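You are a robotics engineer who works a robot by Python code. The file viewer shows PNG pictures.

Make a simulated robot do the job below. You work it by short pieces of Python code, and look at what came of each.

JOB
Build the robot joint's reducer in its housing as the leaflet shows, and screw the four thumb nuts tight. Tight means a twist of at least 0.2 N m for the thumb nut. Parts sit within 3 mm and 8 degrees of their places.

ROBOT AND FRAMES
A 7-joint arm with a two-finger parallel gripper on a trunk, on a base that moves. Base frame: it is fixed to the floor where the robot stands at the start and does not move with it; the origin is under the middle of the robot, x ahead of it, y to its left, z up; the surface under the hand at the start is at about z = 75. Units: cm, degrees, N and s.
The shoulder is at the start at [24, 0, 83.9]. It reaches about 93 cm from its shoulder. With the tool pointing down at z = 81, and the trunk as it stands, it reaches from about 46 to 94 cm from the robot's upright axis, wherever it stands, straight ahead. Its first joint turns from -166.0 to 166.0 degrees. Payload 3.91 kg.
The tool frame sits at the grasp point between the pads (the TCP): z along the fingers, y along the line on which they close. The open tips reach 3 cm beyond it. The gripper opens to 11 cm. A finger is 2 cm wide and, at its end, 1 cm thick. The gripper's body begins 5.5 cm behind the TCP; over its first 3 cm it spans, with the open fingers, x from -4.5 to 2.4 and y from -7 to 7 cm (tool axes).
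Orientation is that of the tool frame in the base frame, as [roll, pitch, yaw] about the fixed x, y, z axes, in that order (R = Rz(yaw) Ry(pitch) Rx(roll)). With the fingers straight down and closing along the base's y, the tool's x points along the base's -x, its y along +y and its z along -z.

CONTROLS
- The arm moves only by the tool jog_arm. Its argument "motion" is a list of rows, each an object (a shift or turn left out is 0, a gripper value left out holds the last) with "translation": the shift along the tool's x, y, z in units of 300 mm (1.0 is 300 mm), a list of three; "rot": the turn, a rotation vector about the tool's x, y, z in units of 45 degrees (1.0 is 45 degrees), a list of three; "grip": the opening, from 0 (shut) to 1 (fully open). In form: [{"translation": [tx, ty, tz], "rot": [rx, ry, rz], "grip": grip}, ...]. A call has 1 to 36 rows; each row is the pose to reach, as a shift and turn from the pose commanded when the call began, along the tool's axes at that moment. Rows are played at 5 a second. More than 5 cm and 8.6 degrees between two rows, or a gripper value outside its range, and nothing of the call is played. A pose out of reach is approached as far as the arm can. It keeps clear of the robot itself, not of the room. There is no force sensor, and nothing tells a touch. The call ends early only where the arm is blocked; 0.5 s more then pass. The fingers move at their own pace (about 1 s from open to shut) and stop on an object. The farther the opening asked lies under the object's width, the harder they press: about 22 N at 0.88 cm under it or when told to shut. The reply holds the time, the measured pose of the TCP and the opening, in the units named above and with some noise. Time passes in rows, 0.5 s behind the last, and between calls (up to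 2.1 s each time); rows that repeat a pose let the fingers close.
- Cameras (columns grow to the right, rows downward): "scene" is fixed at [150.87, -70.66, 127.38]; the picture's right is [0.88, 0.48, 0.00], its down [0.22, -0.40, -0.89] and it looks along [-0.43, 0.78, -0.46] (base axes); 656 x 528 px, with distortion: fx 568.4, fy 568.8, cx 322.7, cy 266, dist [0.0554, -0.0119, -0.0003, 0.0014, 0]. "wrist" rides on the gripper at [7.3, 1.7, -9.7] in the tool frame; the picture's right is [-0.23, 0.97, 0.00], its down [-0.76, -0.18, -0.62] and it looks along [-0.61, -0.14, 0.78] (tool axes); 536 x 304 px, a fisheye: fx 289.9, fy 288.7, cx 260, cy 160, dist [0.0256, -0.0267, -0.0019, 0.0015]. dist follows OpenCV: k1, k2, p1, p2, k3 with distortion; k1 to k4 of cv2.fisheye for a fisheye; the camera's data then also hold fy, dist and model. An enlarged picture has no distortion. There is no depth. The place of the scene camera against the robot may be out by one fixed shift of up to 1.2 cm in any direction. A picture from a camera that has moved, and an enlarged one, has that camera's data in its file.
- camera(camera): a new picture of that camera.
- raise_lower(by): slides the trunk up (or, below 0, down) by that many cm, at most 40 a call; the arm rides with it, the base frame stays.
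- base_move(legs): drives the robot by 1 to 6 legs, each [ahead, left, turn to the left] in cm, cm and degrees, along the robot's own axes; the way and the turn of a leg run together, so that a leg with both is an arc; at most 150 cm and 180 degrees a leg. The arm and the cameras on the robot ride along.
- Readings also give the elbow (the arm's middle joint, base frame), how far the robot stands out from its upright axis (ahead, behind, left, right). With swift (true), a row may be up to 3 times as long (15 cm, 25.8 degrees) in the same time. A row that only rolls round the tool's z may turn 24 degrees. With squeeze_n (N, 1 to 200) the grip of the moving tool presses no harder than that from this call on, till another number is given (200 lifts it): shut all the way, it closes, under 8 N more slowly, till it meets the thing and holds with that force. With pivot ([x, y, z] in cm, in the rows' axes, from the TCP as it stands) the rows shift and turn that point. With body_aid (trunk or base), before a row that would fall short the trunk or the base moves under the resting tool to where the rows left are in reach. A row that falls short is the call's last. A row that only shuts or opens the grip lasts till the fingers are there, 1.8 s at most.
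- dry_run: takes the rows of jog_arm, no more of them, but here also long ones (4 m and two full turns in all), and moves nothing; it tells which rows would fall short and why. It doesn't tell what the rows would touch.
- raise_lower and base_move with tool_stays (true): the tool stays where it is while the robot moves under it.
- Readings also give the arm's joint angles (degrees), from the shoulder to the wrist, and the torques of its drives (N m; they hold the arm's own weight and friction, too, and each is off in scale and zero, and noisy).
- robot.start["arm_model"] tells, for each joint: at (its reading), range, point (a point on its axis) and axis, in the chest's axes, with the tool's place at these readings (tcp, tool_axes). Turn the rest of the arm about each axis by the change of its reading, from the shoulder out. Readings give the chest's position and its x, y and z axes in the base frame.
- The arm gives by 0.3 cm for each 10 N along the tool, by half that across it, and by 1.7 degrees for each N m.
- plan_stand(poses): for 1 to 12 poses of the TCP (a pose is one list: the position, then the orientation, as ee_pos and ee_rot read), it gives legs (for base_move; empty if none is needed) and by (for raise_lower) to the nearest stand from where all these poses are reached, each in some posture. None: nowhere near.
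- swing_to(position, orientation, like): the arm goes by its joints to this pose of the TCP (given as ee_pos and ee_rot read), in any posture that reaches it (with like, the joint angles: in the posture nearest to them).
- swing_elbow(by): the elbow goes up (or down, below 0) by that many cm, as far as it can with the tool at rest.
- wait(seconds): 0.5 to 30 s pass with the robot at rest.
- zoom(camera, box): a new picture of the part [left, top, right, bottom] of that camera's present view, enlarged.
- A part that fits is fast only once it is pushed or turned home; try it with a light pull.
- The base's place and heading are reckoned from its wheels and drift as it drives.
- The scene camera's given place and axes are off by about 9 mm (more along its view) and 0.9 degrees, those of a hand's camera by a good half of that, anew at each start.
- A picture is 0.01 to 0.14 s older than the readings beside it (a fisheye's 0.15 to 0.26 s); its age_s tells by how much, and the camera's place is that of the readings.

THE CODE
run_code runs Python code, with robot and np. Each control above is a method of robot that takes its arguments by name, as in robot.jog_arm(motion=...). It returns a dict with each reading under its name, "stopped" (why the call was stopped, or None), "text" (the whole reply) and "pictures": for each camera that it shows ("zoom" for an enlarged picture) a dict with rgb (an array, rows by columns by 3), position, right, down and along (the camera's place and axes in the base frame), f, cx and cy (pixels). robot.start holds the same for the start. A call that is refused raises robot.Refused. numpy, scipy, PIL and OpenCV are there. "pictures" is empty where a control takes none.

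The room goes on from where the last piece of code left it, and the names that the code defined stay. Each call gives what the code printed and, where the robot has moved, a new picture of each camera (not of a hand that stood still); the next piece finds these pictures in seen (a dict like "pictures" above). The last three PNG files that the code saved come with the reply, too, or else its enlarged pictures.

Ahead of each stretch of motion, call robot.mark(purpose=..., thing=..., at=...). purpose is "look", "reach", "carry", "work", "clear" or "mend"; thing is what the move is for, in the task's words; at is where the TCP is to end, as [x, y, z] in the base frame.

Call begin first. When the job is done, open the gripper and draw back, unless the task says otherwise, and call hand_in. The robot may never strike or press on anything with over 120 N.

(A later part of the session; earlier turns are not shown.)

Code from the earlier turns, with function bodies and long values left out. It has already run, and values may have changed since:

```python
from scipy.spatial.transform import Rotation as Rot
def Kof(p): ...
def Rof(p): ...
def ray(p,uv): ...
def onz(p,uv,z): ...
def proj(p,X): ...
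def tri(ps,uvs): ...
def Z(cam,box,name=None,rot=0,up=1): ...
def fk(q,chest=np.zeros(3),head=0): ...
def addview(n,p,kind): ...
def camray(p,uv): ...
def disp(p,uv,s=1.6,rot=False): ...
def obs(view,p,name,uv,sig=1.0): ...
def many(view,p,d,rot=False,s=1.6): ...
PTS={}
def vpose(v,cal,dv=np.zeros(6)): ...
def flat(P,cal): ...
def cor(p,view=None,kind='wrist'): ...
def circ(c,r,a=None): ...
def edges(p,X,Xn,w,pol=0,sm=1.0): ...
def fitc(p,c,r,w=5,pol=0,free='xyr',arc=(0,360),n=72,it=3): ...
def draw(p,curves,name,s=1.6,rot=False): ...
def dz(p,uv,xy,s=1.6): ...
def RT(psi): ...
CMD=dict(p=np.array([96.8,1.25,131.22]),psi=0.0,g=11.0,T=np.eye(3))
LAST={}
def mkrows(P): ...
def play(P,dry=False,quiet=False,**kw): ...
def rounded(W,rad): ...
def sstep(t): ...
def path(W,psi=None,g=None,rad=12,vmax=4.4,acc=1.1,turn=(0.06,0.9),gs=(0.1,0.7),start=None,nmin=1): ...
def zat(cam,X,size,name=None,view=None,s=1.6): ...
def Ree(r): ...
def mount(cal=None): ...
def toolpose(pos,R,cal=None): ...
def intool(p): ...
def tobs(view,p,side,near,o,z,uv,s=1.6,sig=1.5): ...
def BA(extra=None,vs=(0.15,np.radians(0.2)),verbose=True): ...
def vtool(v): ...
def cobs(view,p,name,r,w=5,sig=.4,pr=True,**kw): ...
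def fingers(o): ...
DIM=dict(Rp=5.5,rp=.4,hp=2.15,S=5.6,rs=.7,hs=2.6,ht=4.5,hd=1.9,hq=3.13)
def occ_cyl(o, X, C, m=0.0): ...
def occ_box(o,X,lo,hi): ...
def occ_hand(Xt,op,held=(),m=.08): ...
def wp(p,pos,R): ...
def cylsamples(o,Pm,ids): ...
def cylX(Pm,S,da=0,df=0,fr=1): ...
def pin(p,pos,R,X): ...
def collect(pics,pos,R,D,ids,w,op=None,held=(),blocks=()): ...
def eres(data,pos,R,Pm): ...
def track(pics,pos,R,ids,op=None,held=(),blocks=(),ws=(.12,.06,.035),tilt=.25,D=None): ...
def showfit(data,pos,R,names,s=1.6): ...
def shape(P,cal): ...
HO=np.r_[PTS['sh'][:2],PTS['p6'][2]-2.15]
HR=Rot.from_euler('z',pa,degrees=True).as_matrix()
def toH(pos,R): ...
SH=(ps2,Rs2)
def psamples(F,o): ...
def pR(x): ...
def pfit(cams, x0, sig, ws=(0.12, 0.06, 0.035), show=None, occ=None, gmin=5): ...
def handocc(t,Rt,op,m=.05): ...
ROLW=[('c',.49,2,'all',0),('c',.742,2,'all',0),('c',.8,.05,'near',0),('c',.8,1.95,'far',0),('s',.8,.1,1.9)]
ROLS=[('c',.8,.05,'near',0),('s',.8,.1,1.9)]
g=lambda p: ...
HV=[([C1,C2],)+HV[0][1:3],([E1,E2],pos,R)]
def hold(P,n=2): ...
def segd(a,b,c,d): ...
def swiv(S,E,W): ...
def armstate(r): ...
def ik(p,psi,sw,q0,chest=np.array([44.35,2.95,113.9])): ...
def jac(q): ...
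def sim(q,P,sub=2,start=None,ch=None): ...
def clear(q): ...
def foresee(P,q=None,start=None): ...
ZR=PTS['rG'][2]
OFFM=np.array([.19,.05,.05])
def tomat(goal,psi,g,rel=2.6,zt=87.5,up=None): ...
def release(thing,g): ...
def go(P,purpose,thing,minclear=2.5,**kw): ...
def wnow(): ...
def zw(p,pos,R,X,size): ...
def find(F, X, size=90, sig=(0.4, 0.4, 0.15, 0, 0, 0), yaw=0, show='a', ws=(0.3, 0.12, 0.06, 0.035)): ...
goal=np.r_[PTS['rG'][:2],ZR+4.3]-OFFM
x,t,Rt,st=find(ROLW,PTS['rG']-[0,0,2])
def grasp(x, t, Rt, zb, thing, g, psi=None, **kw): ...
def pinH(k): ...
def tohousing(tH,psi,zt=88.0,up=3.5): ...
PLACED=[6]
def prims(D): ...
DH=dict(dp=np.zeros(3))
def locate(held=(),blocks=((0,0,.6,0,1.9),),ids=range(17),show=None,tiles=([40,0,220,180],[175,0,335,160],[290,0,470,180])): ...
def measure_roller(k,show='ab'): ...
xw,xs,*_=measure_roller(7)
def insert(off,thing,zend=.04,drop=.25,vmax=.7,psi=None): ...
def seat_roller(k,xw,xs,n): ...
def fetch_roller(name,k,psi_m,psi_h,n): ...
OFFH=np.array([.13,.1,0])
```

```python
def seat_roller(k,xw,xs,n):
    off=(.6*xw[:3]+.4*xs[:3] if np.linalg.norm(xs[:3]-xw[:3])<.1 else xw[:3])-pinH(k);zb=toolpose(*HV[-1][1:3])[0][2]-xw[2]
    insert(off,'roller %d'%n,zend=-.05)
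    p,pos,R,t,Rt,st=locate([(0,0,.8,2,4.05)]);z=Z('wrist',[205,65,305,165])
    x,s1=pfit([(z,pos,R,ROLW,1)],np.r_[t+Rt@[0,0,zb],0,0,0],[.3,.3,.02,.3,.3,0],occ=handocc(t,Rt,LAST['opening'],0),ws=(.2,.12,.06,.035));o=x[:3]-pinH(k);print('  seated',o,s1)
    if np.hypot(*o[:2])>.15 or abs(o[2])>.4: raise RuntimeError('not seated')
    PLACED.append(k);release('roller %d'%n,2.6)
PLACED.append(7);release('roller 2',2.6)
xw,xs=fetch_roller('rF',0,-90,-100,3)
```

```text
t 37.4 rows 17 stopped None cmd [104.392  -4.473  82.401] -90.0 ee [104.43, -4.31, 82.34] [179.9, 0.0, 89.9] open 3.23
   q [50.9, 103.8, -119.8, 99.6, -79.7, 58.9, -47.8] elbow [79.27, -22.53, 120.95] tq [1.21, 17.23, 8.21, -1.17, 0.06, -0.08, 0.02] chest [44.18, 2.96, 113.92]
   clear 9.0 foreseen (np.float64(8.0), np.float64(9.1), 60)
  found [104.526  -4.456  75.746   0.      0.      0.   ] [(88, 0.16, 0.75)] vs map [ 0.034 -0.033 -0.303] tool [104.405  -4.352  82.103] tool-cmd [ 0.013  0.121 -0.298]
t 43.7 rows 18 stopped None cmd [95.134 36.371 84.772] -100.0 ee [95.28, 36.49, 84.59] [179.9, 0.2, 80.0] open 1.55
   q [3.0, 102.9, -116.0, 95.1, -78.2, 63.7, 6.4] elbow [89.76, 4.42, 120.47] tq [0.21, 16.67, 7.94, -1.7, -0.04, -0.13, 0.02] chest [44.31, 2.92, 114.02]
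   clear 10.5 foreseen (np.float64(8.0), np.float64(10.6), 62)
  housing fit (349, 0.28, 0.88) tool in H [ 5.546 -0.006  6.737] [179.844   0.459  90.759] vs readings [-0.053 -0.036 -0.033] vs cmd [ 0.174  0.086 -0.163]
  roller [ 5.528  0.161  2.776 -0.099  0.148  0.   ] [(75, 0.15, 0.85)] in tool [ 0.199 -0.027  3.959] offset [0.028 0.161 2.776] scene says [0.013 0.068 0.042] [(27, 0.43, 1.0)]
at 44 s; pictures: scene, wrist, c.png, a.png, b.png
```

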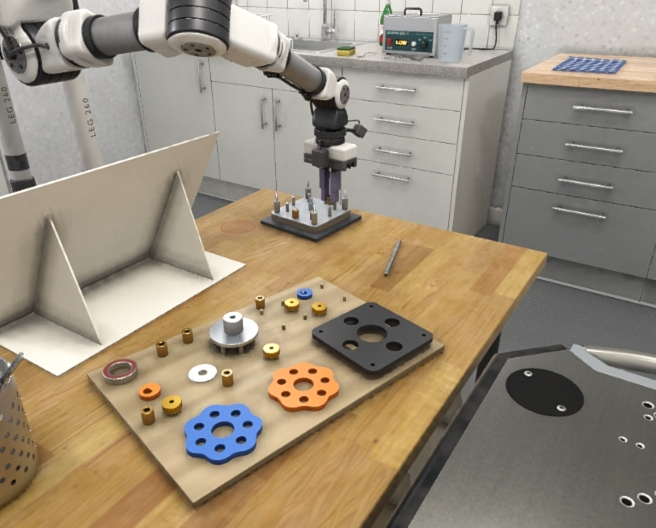

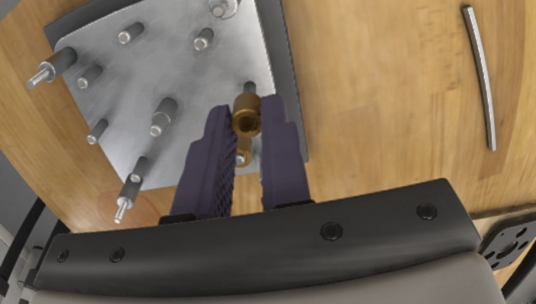

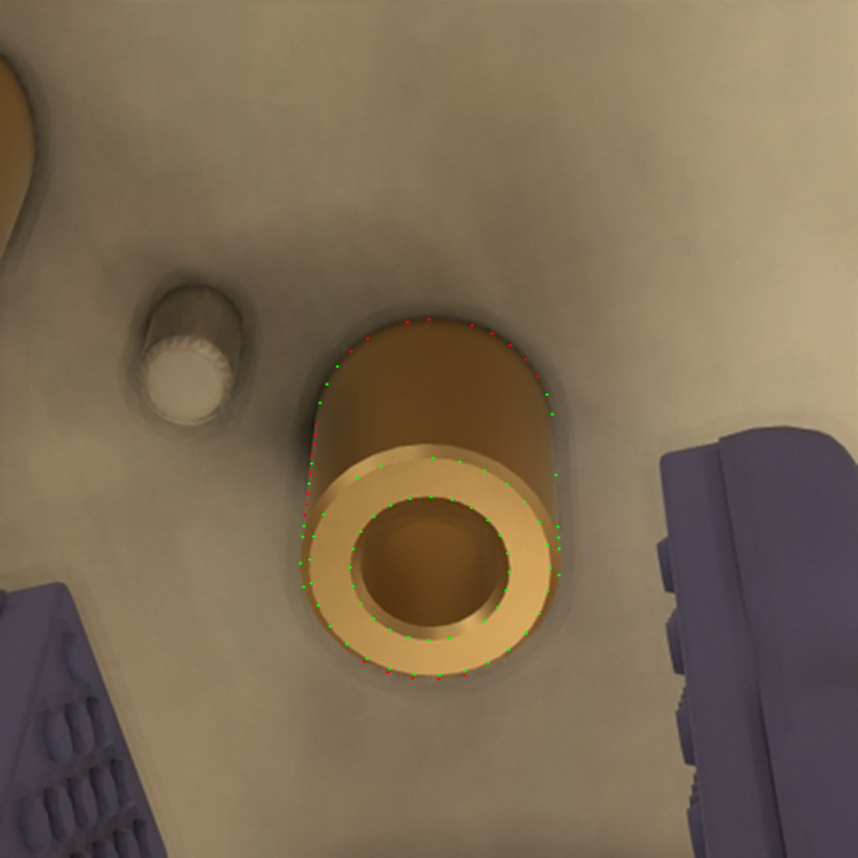

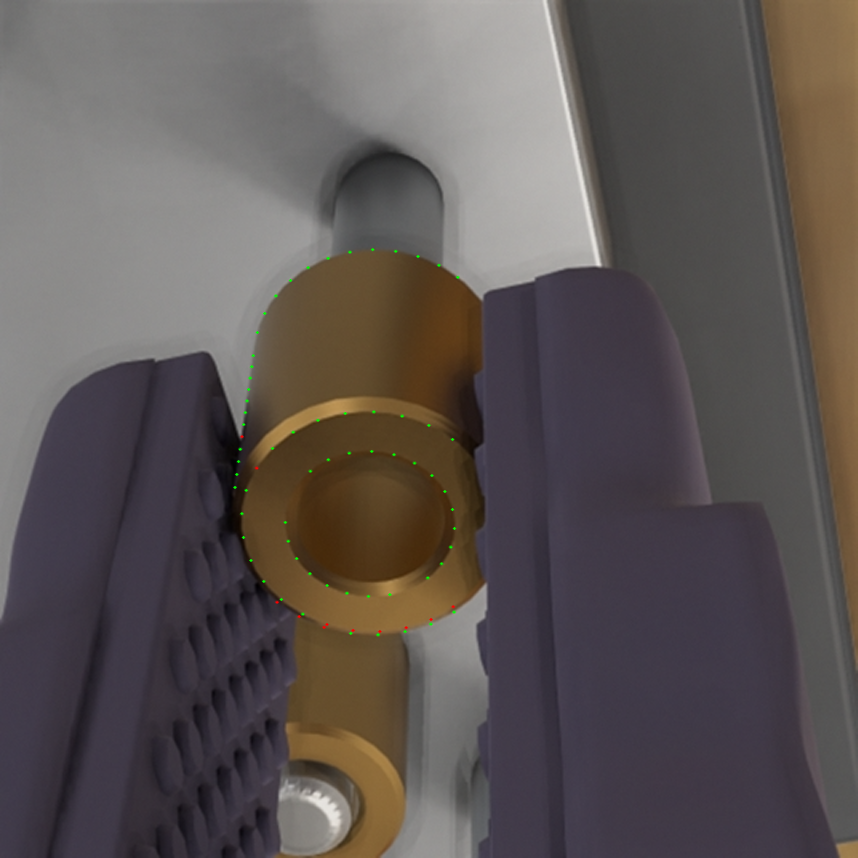

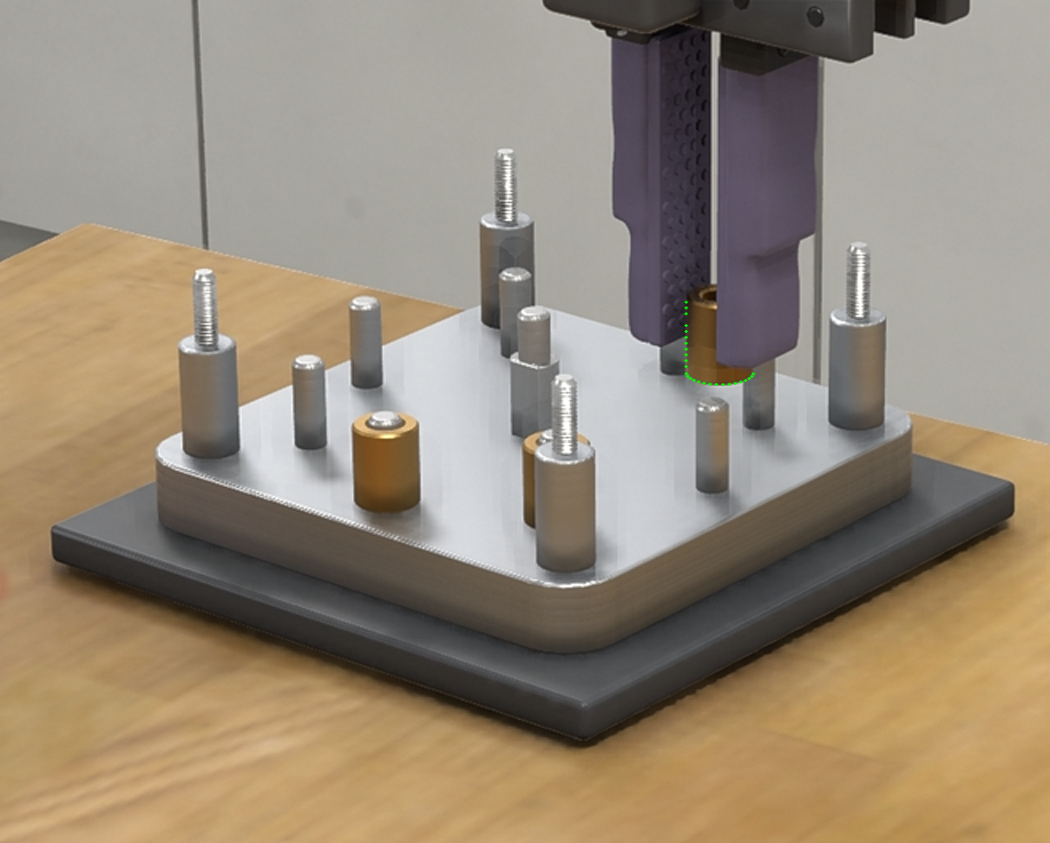

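```python
seat_roller(0,xw,xs,3)
xw,xs=fetch_roller('rE',3,-80,-70,4)
```

```text
t 45.8 rows 9 stopped None cmd [95.066 36.192 81.928] -100.0 ee [95.21, 36.25, 81.8] [179.8, 0.3, 80.0] open 1.55
   q [2.2, 100.5, -118.1, 94.4, -80.5, 61.8, 7.1] elbow [90.27, 4.46, 118.88] tq [0.0, 16.95, 8.57, -0.39, 0.24, -0.25, 0.1] chest [44.32, 2.92, 114.02]
   clear 8.9 foreseen (np.float64(8.9), np.float64(8.9), 63)
  housing fit (286, 0.26, 0.86) tool in H [ 5.461 -0.212  4.016] [179.619   0.458  90.727] vs readings [-0.046  0.054  0.053] vs cmd [ 0.12   0.077 -0.04 ]
  seated [-0.042 -0.047  0.051] [(71, 0.19, 0.79)]
t 50.1 rows 17 stopped None cmd [101.685  -1.774  82.401] -80.0 ee [101.76, -1.94, 82.45] [179.7, 0.1, 100.0] open 3.21
   q [51.6, 105.1, -119.2, 106.2, -82.3, 58.2, -51.4] elbow [78.56, -22.52, 121.64] tq [1.0, 16.24, 7.73, -0.51, 0.01, -0.13, 0.13] chest [44.3, 2.97, 113.63]
   clear 8.7 foreseen (np.float64(8.4), np.float64(8.4), 60)
  found [101.868  -1.771  75.959   0.      0.      0.   ] [(96, 0.17, 0.76)] vs map [ 0.082 -0.047 -0.096] tool [101.774  -1.946  82.363] tool-cmd [ 0.089 -0.171 -0.038]
t 56.4 rows 19 stopped None cmd [86.627 41.931 84.772] -70.0 ee [86.75, 41.94, 84.91] [-179.9, -0.3, 110.0] open 1.51
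   q [-4.5, 101.8, -113.4, 100.7, -81.6, 64.9, -9.2] elbow [89.39, 9.17, 120.22] tq [1.46, 17.08, 8.55, -0.81, 0.01, -0.03, 0.03] chest [44.22, 2.89, 114.0]
   clear 10.5 foreseen (np.float64(7.6), np.float64(10.8), 65)
  housing fit (254, 0.25, 0.95) tool in H [-4.057  3.834  6.98 ] [179.936  -0.147 120.69 ] vs readings [-0.082  0.152 -0.017] vs cmd [-0.045  0.077  0.08 ]
  roller [-3.981  3.657  3.003  0.351  0.606  0.   ] [(62, 0.09, 0.89)] in tool [-0.202 -0.029  3.976] offset [-0.091 -0.233  3.003] scene says [ 0.02   0.054 -0.057] [(31, 0.32, 1.0)]
at 56 s; pictures: scene, wrist, c.png, a.png, b.png
```

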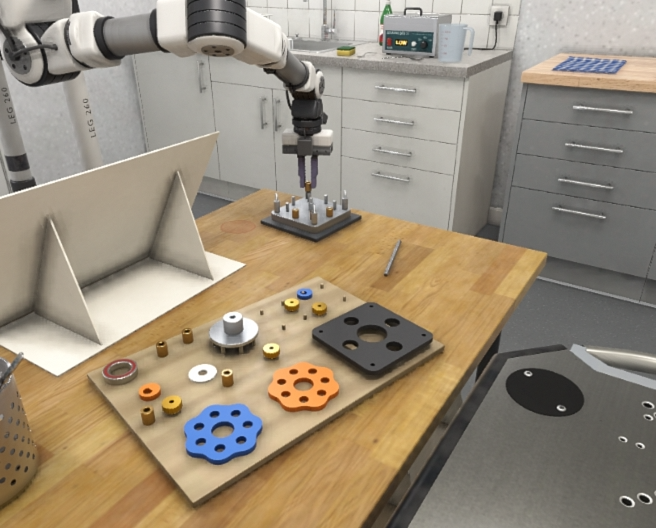

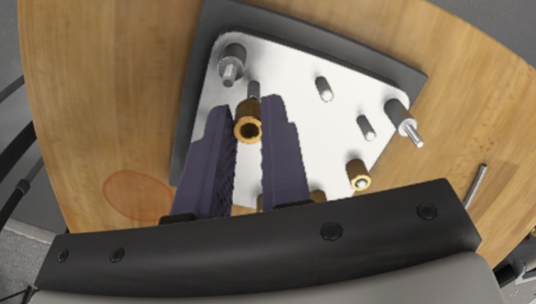

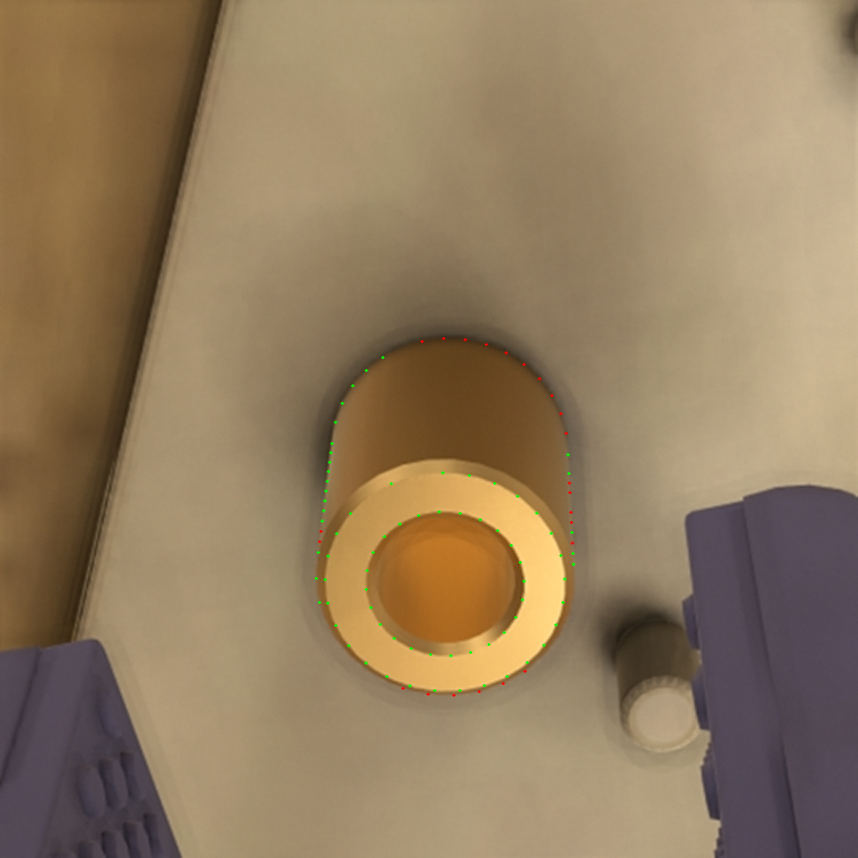

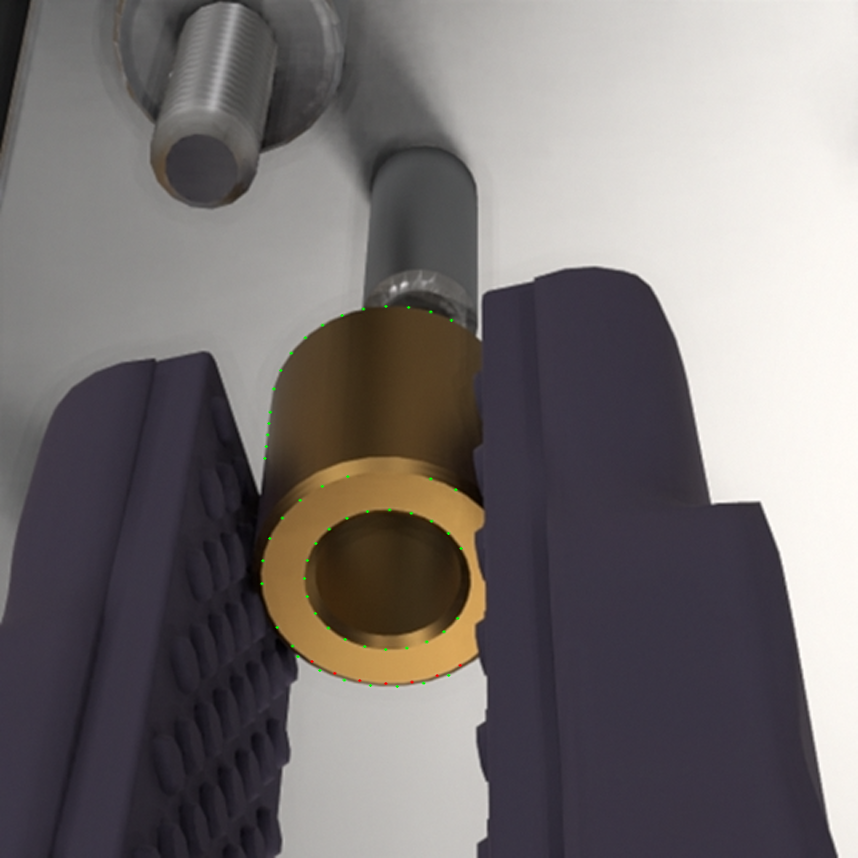

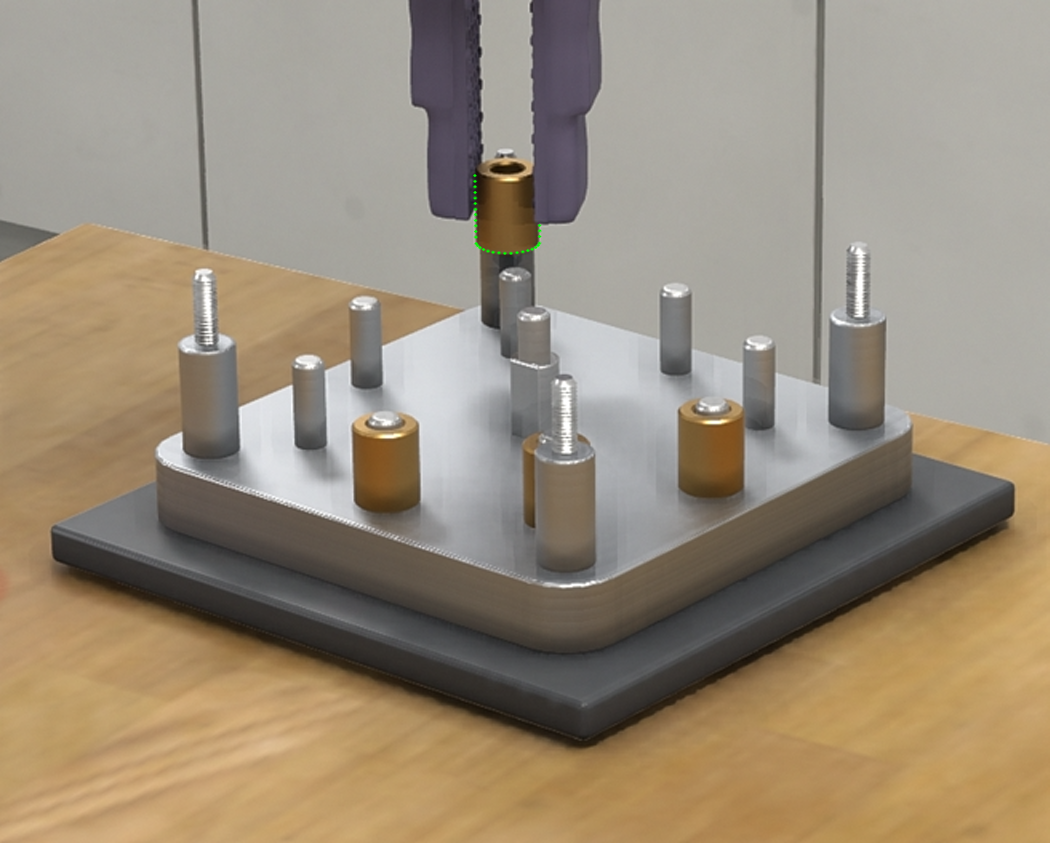

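```python
RD=[]
def measure_roller(k,show='ab'):
    p,pos,R,t,Rt,st=locate([(0,0,.8,2,4.05)]);z=Z('wrist',[205,65,305,165]);oc=handocc(t,Rt,LAST['opening'],0)
    x0=np.r_[t+Rt@[0,0,4.0],0,0,0];xw,s1=pfit([(z,pos,R,ROLW,1)],x0,[.3,.3,.3,.3,.3,0],occ=oc,ws=(.25,.12,.06,.035),show=show[0])
    zs=Z('scene',[255,165,365,253]);xs,s2=pfit([(zs,*SH,ROLS,1)],xw,[.3,.3,.3,0,0,0],occ=oc,ws=(.15,.08,.06),show=show[1]);RD.append((len(HV)-1,z,zs,xw,xs))
    print('  roller',xw,s1,'in tool',(xw[:3]-t)@Rt,'offset',xw[:3]-pinH(k),'scene says',xs[:3]-xw[:3],s2);return xw,xs,st,s1,s2
seat_roller(3,xw,xs,4)
xw,xs=fetch_roller('rD',2,-100,-100,5)
```

```text
t 58.3 rows 9 stopped None cmd [86.748 42.123 81.741] -70.0 ee [86.78, 42.16, 81.81] [-179.8, -0.3, 110.0] open 1.51
   q [-5.7, 99.1, -115.8, 98.7, -83.9, 63.1, -9.1] elbow [89.69, 9.9, 118.39] tq [1.92, 16.92, 7.09, -2.14, -0.51, -0.02, 0.05] chest [44.18, 2.87, 114.01]
   clear 8.9 foreseen (np.float64(9.0), np.float64(9.0), 66)
  housing fit (189, 0.27, 0.89) tool in H [-3.935  4.046  4.1  ] [-179.93    -0.19   120.675] vs readings [-0.005  0.092  0.216] vs cmd [-0.008  0.071  0.231]
  seated [ 0.015 -0.028  0.124] [(61, 0.12, 0.84)]
t 64.0 rows 24 stopped None cmd [108.969 -20.839  82.401] -100.0 ee [109.2, -20.69, 82.48] [179.9, -0.1, 80.2] open 3.19
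   q [57.0, 98.4, -118.8, 76.9, -73.8, 64.3, -66.1] elbow [76.47, -25.34, 117.6] tq [1.13, 19.94, 7.44, -1.6, -0.03, -0.13, 0.06] chest [44.21, 2.92, 114.2]
   clear 7.5 foreseen (np.float64(7.4), np.float64(7.4), 62)
  found [109.086 -20.904  76.142   0.      0.      0.   ] [(86, 0.24, 0.71)] vs map [ 0.017 -0.115  0.092] tool [109.027 -20.826  82.525] tool-cmd [0.058 0.013 0.125]
t 71.4 rows 24 stopped None cmd [90.747 42.794 84.772] -100.0 ee [91.16, 42.89, 84.84] [179.9, -0.1, 80.2] open 1.53
   q [-5.1, 100.1, -113.1, 92.5, -80.2, 66.7, 13.4] elbow [89.84, 9.65, 118.84] tq [1.1, 17.69, 8.34, -0.86, -0.05, -0.02, 0.08] chest [44.21, 2.91, 114.17]
   clear 10.5 foreseen (np.float64(6.3), np.float64(11.3), 63)
  housing fit (314, 0.33, 0.89) tool in H [0.072 5.547 6.952] [179.609   0.117  91.081] vs readings [-0.06   0.063 -0.016] vs cmd [0.21  0.133 0.052]
  roller [ 0.073  5.736  2.937 -0.01  -0.22   0.   ] [(72, 0.12, 0.88)] in tool [ 0.196 -0.023  4.014] offset [0.073 0.236 2.937] scene says [0.015 0.074 0.037] [(27, 0.31, 1.0)]
at 71 s; pictures: scene, wrist, c.png, a.png, b.png
```

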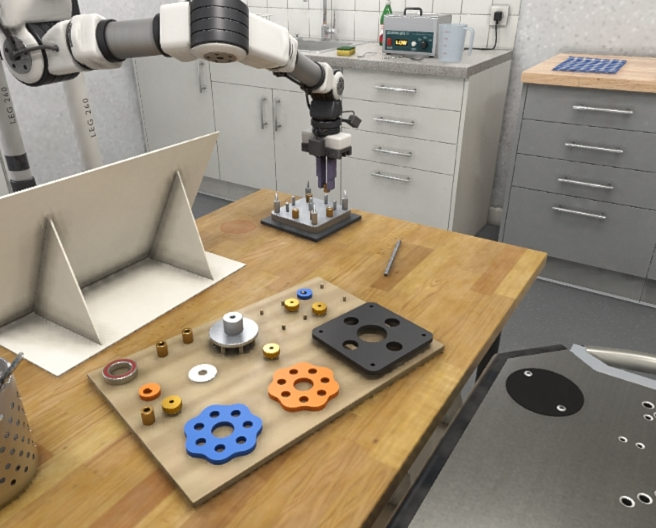

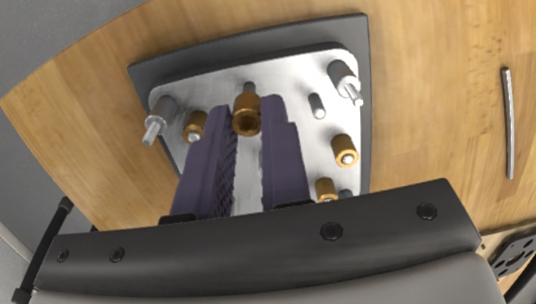

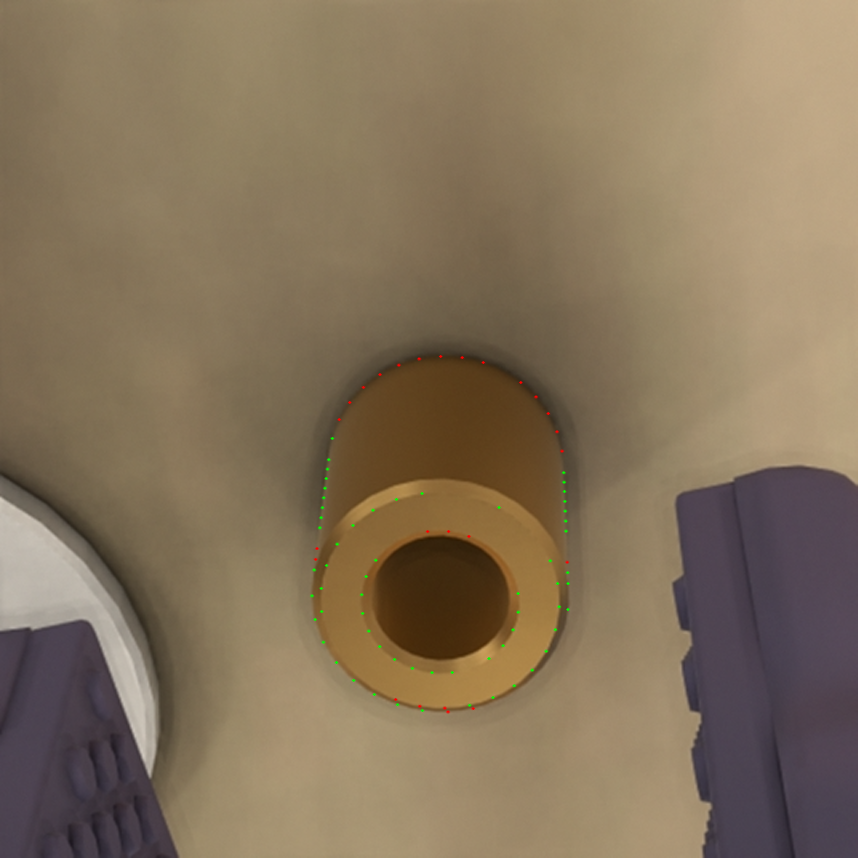

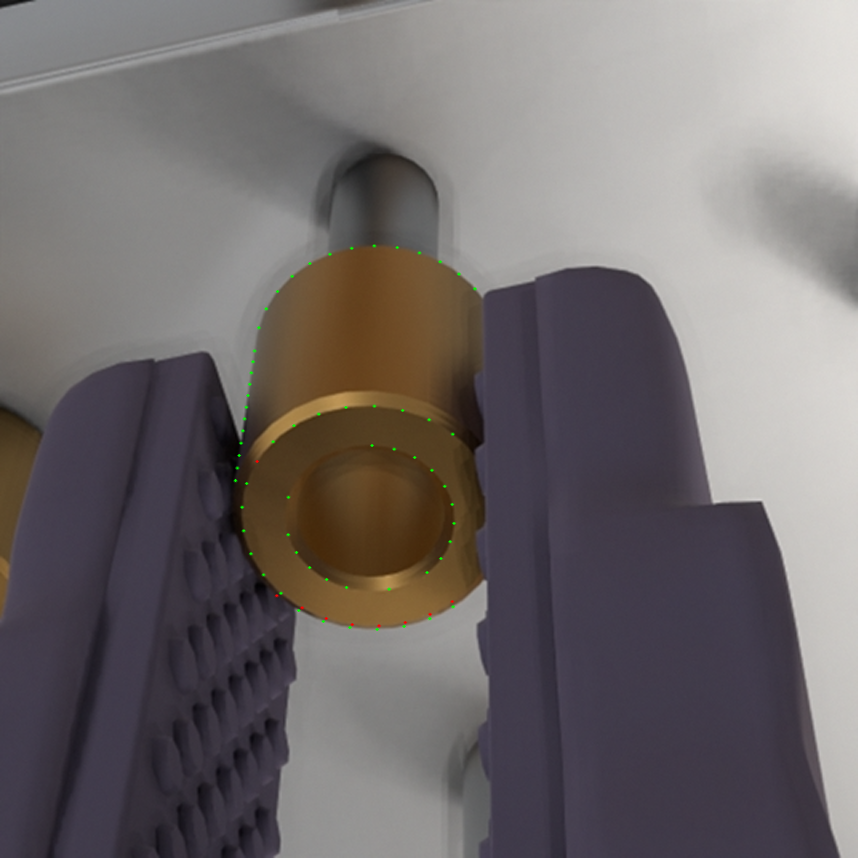

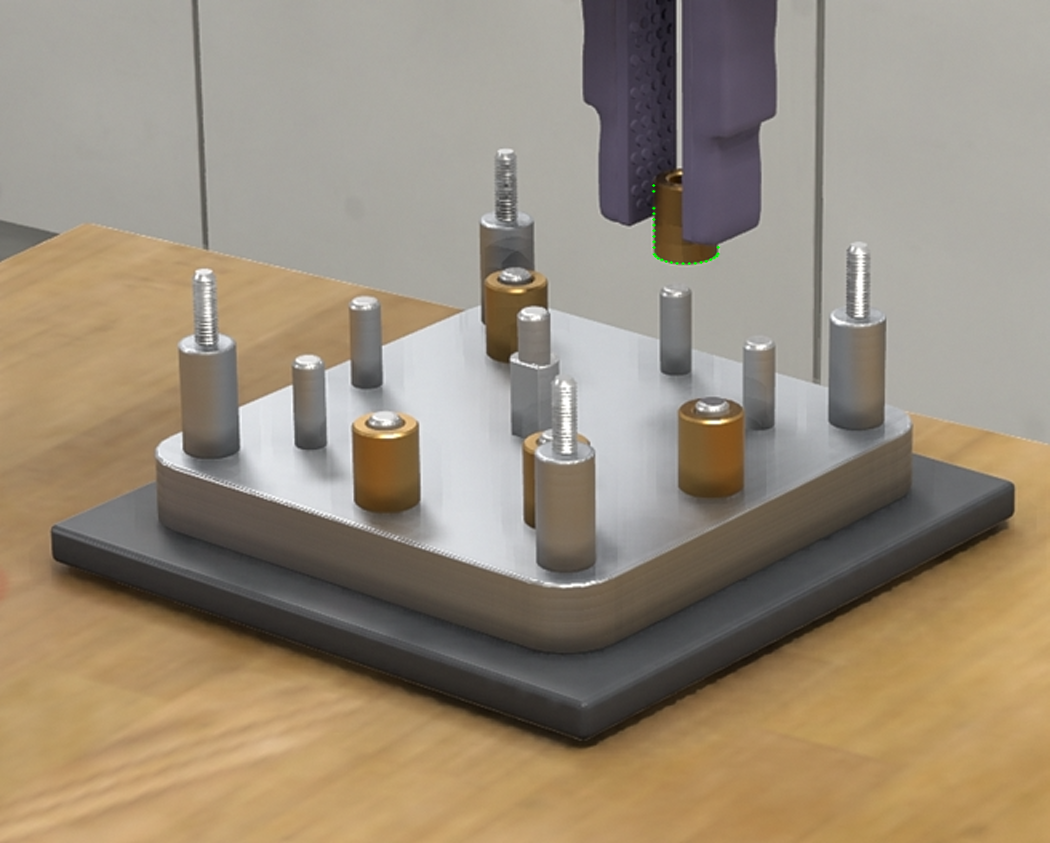

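```python
seat_roller(2,xw,xs,5)
xw,xs=fetch_roller('rB',4,-115,-115,6)
```

```text
t 73.3 rows 9 stopped None cmd [90.621 42.548 81.769] -100.0 ee [90.78, 42.65, 81.88] [179.9, -0.2, 80.2] open 1.53
   q [-5.8, 97.6, -115.3, 91.9, -82.6, 64.5, 14.1] elbow [89.57, 9.69, 117.59] tq [0.46, 15.8, 7.37, -0.27, 0.03, -0.23, 0.09] chest [44.19, 2.89, 114.18]
   clear 8.9 foreseen (np.float64(8.9), np.float64(8.9), 66)
  housing fit (217, 0.33, 0.86) tool in H [-0.032  5.291  4.087] [179.815   0.121  90.949] vs readings [0.109 0.14  0.14 ] vs cmd [0.186 0.146 0.19 ]
  seated [-0.046 -0.021  0.068] [(72, 0.25, 0.72)]
t 78.6 rows 22 stopped None cmd [ 97.27  -15.364  82.401] -115.0 ee [97.38, -15.47, 82.37] [-179.8, 0.2, 65.2] open 3.22
   q [69.9, 104.3, -118.4, 107.7, -83.5, 59.3, -32.8] elbow [69.24, -29.3, 121.1] tq [0.98, 16.3, 7.52, -0.75, -0.11, -0.08, 0.08] chest [44.3, 2.93, 113.65]
   clear 6.3 foreseen (np.float64(6.6), np.float64(6.6), 59)
  found [ 97.251 -15.29   75.926   0.      0.      0.   ] [(91, 0.2, 0.82)] vs map [-0.118  0.024 -0.128] tool [ 97.181 -15.393  82.224] tool-cmd [-0.088 -0.03  -0.177]
t 85.6 rows 22 stopped None cmd [84.324 38.408 84.772] -115.0 ee [84.42, 38.4, 84.77] [179.8, 0.0, 65.2] open 1.49
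   q [0.4, 102.5, -112.4, 109.5, -85.0, 64.9, 40.4] elbow [89.8, 5.8, 120.19] tq [0.49, 14.98, 8.12, -0.65, -0.02, -0.1, 0.09] chest [44.31, 2.93, 113.65]
   clear 9.4 foreseen (np.float64(5.1), np.float64(9.6), 66)
  housing fit (354, 0.51, 0.75) tool in H [-5.513 -0.073  6.933] [179.815  -0.116  75.941] vs readings [0.051 0.007 0.116] vs cmd [0.104 0.031 0.033]
  roller [-5.542 -0.189  2.879  0.23  -0.539  0.   ] [(56, 0.17, 0.82)] in tool [-0.128 -0.013  4.054] offset [-0.042 -0.189  2.879] scene says [ 0.041  0.075 -0.049] [(30, 0.22, 1.0)]
at 86 s; pictures: scene, wrist, c.png, a.png, b.png
```

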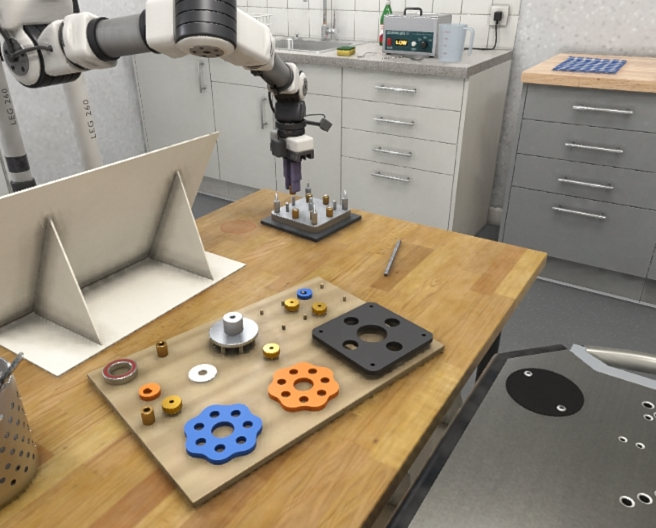

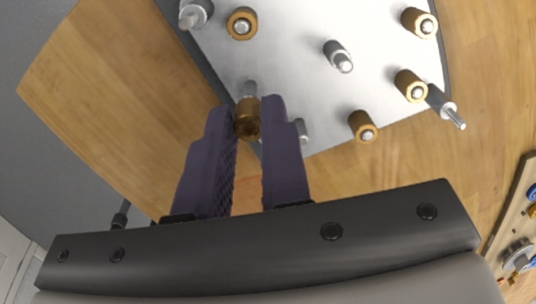

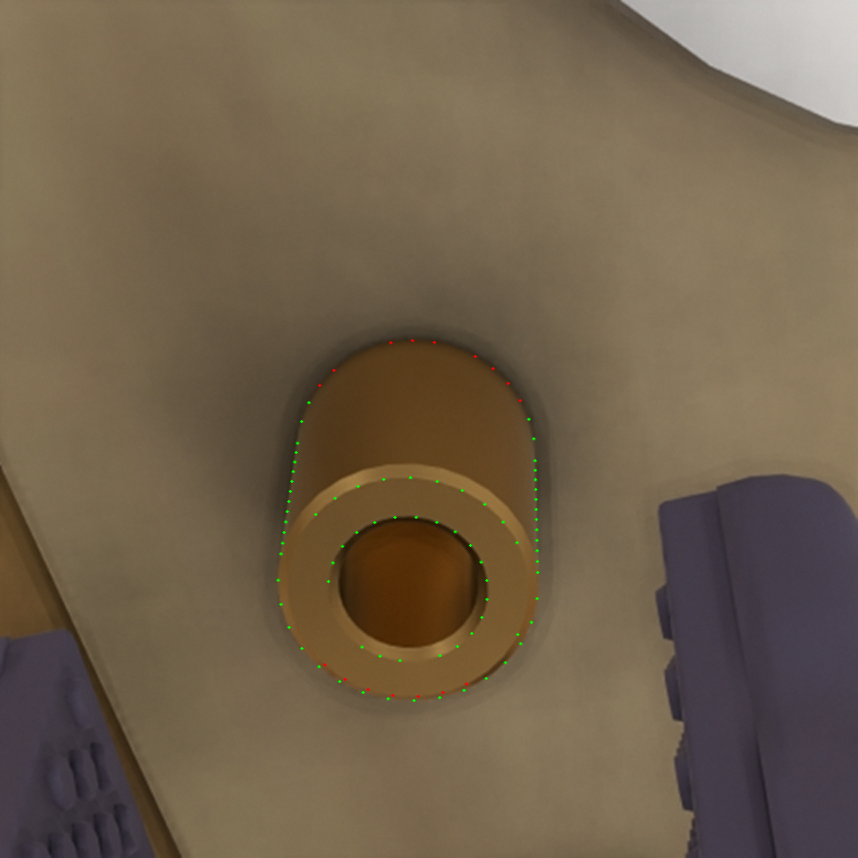

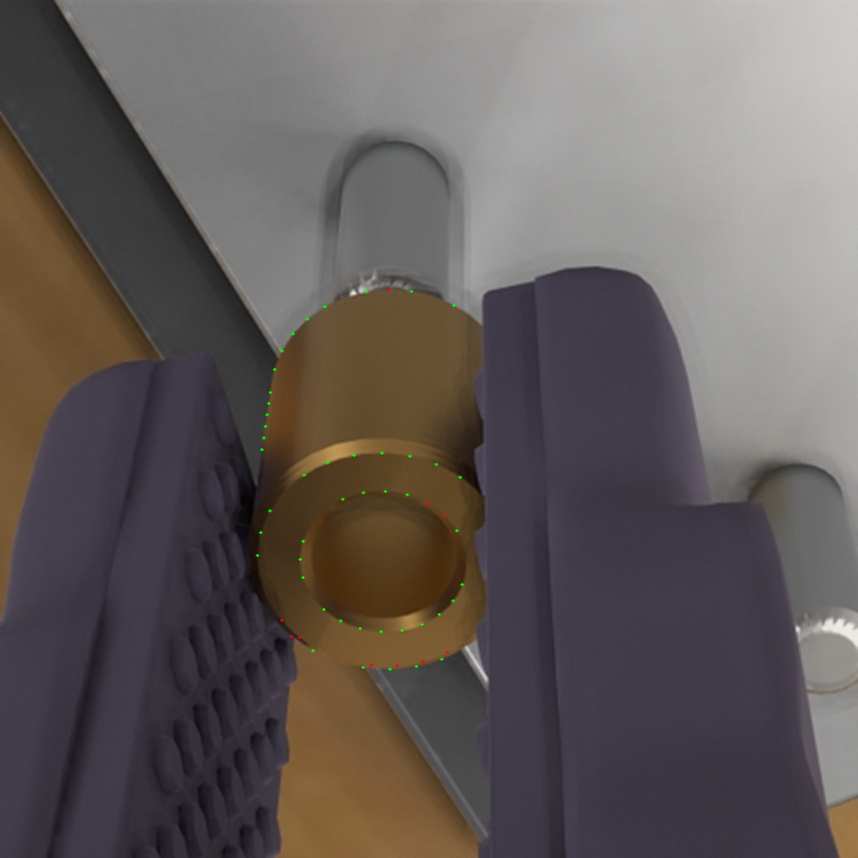

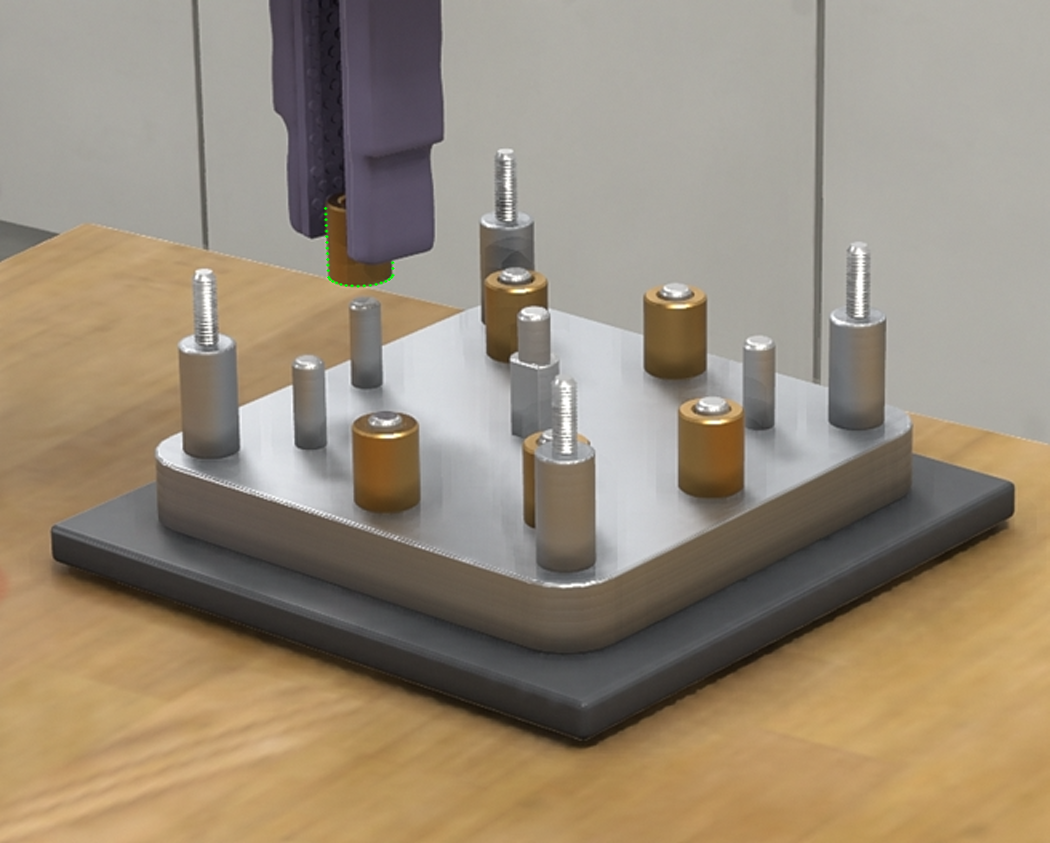

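```python
seat_roller(4,xs,xs,6)
xw,xs=fetch_roller('rA',5,-130,-135,7)
```

```text
t 87.5 rows 9 stopped None cmd [84.346 38.52  81.891] -115.0 ee [84.42, 38.48, 81.82] [179.8, 0.0, 65.2] open 1.49
   q [-0.8, 100.0, -115.1, 108.0, -87.8, 63.2, 40.9] elbow [90.17, 6.32, 118.33] tq [-0.08, 15.03, 7.79, 0.08, 0.04, -0.23, 0.08] chest [44.3, 2.92, 113.66]
   clear 7.8 foreseen (np.float64(7.8), np.float64(7.8), 67)
  housing fit (325, 0.53, 0.7) tool in H [-5.496  0.102  4.168] [179.756  -0.152  75.879] vs readings [0.025 0.166 0.237] vs cmd [0.131 0.088 0.148]
  seated [-0.025 -0.021  0.086] [(60, 0.17, 0.83)]
t 93.0 rows 23 stopped None cmd [ 96.163 -19.825  82.401] -130.0 ee [96.34, -19.69, 82.41] [179.9, 0.0, 50.1] open 3.22
   q [74.1, 104.7, -118.9, 106.1, -82.4, 58.7, -24.0] elbow [67.09, -30.08, 121.34] tq [0.9, 16.0, 7.81, -0.47, -0.09, -0.06, 0.13] chest [44.3, 2.92, 113.65]
   clear 6.3 foreseen (np.float64(6.3), np.float64(6.3), 60)
  found [ 96.256 -19.854  76.052   0.      0.      0.   ] [(95, 0.26, 0.78)] vs map [-0.006 -0.08   0.003] tool [ 96.182 -19.742  82.354] tool-cmd [ 0.019  0.083 -0.047]
t 99.5 rows 22 stopped None cmd [85.187 34.288 84.772] -135.0 ee [85.26, 34.26, 84.74] [179.8, -0.1, 45.1] open 1.52
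   q [7.2, 102.2, -111.9, 114.5, -87.6, 65.3, 59.4] elbow [89.93, 1.81, 119.99] tq [0.53, 14.76, 8.11, -0.37, 0.11, 0.1, 0.02] chest [44.15, 2.9, 113.83]
   clear 7.8 foreseen (np.float64(5.1), np.float64(8.7), 65)
  housing fit (344, 0.53, 0.78) tool in H [-3.964 -4.012  6.808] [179.948   0.034  55.745] vs readings [ 0.096 -0.05  -0.054] vs cmd [ 0.033 -0.007 -0.092]
  roller [-3.937 -3.93   2.702  0.447  0.053  0.   ] [(73, 0.22, 0.82)] in tool [ 0.085 -0.028  4.106] offset [-0.048 -0.041  2.702] scene says [0.054 0.075 0.052] [(20, 0.22, 0.95)]
at 100 s; pictures: scene, wrist, c.png, a.png, b.png
```

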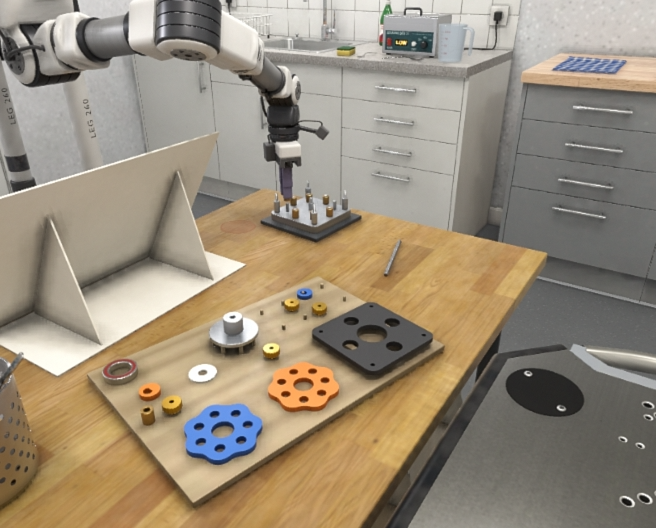

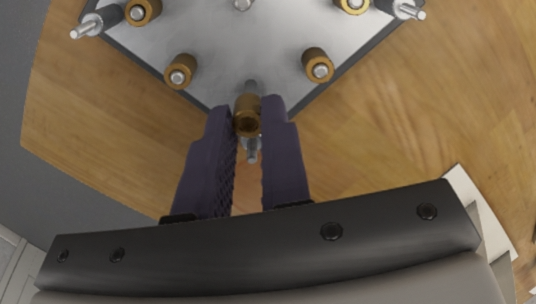

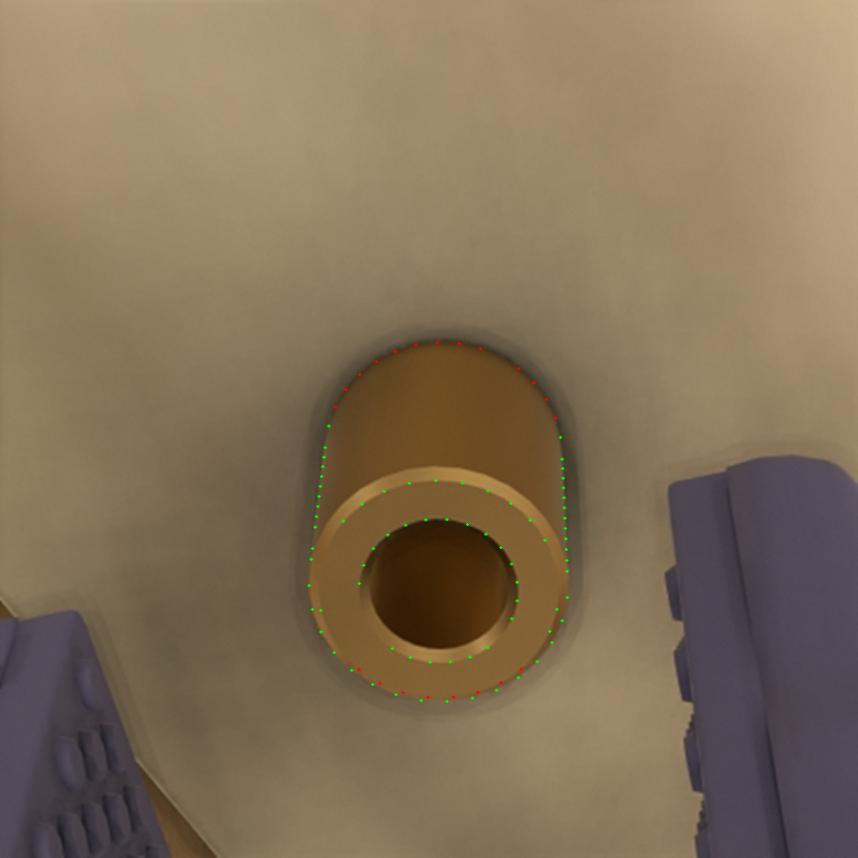

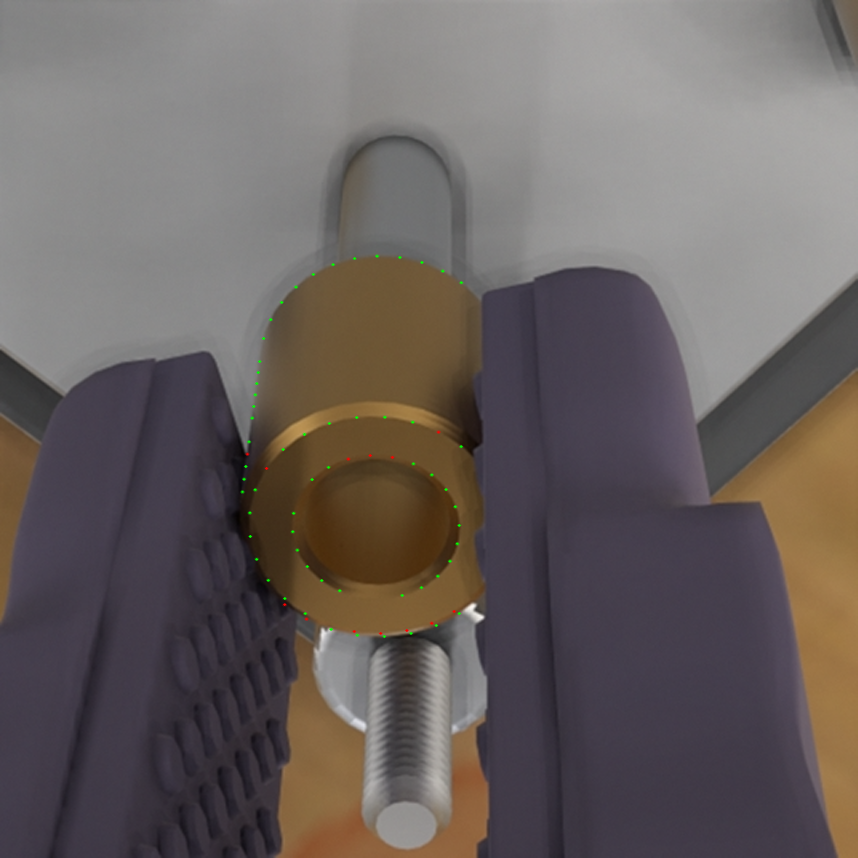

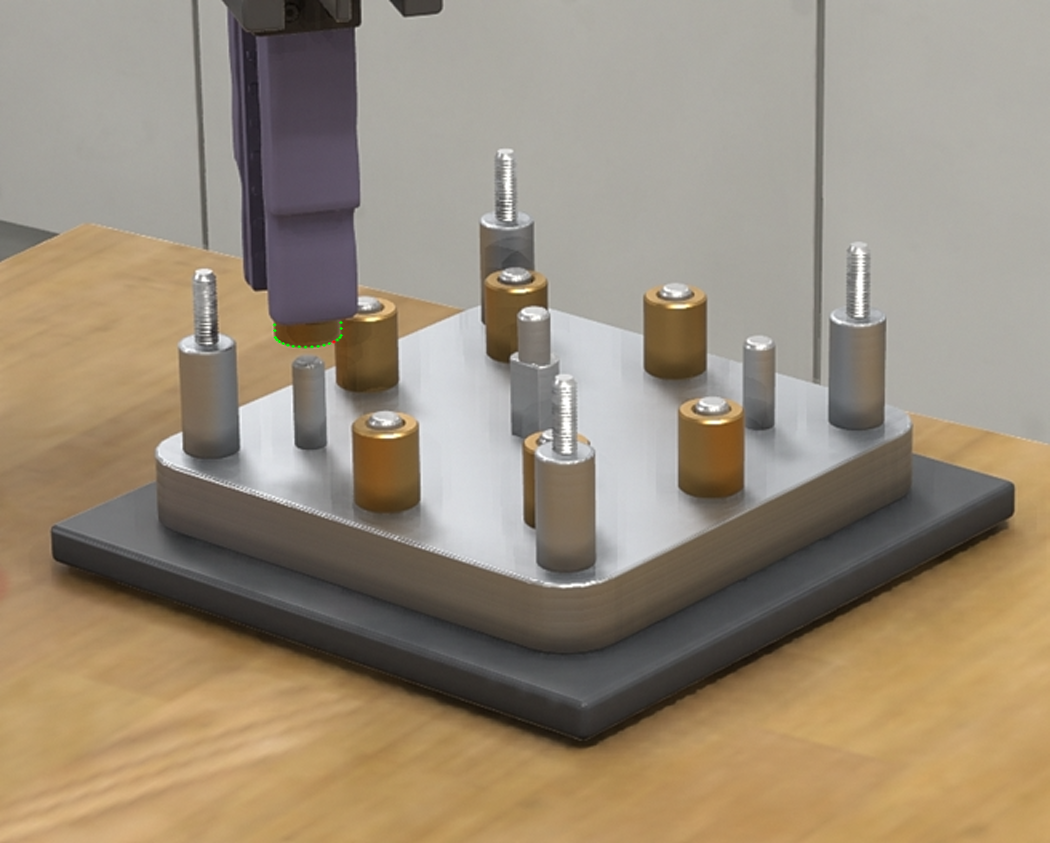

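```python
seat_roller(5,xs,xs,7)
xw,xs=fetch_roller('rC',1,-118,-135,8)
```

```text
t 101.4 rows 9 stopped None cmd [85.175 34.256 81.968] -135.0 ee [85.33, 34.26, 82.06] [179.8, 0.0, 45.1] open 1.52
   q [6.1, 99.9, -114.7, 113.1, -90.3, 63.8, 59.9] elbow [90.31, 2.07, 118.68] tq [0.72, 14.64, 7.77, -0.98, -0.5, -0.53, -0.05] chest [44.14, 2.89, 113.83]
   clear 6.1 foreseen (np.float64(6.0), np.float64(6.0), 68)
  housing fit (281, 0.54, 0.79) tool in H [-3.91  -3.966  4.297] [179.874   0.222  55.774] vs readings [0.168 0.076 0.114] vs cmd [0.107 0.06  0.201]
  seated [-0.003 -0.018  0.201] [(66, 0.35, 0.71)]
t 107.3 rows 25 stopped None cmd [104.49  -31.551  82.401] -118.0 ee [104.51, -31.44, 82.47] [179.7, -0.1, 62.0] open 3.22
   q [68.3, 94.8, -114.1, 73.9, -78.0, 68.2, -59.7] elbow [70.57, -29.3, 115.41] tq [1.16, 20.23, 7.76, -0.75, -0.04, -0.09, 0.1] chest [44.15, 2.91, 113.83]
   clear 4.5 foreseen (np.float64(4.5), np.float64(4.5), 67)
  found [104.696 -31.558  75.921   0.      0.      0.   ] [(86, 0.27, 0.76)] vs map [ 0.107 -0.057 -0.13 ] tool [104.428 -31.503  82.377] tool-cmd [-0.061  0.048 -0.023]
t 114.7 rows 25 stopped None cmd [94.271 40.491 84.772] -135.0 ee [94.44, 40.42, 84.82] [179.9, 0.1, 45.0] open 1.49
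   q [-0.9, 98.2, -111.1, 90.7, -81.4, 69.1, 43.4] elbow [90.09, 6.79, 117.72] tq [0.51, 18.11, 8.55, -0.95, 0.0, 0.0, 0.08] chest [44.16, 2.9, 113.83]
   clear 9.7 foreseen (np.float64(3.3), np.float64(9.8), 69)
  housing fit (302, 0.46, 0.77) tool in H [3.9   3.751 6.983] [179.847   0.437  55.784] vs readings [0.044 0.061 0.065] vs cmd [ 0.115 -0.038  0.083]
  roller [ 3.864  3.724  3.027 -0.012  0.154  0.   ] [(62, 0.14, 0.79)] in tool [-0.012 -0.025  3.956] offset [-0.025 -0.165  3.027] scene says [ 0.032  0.053 -0.019] [(28, 0.18, 1.0)]
at 115 s; pictures: scene, wrist, c.png, a.png, b.png
```

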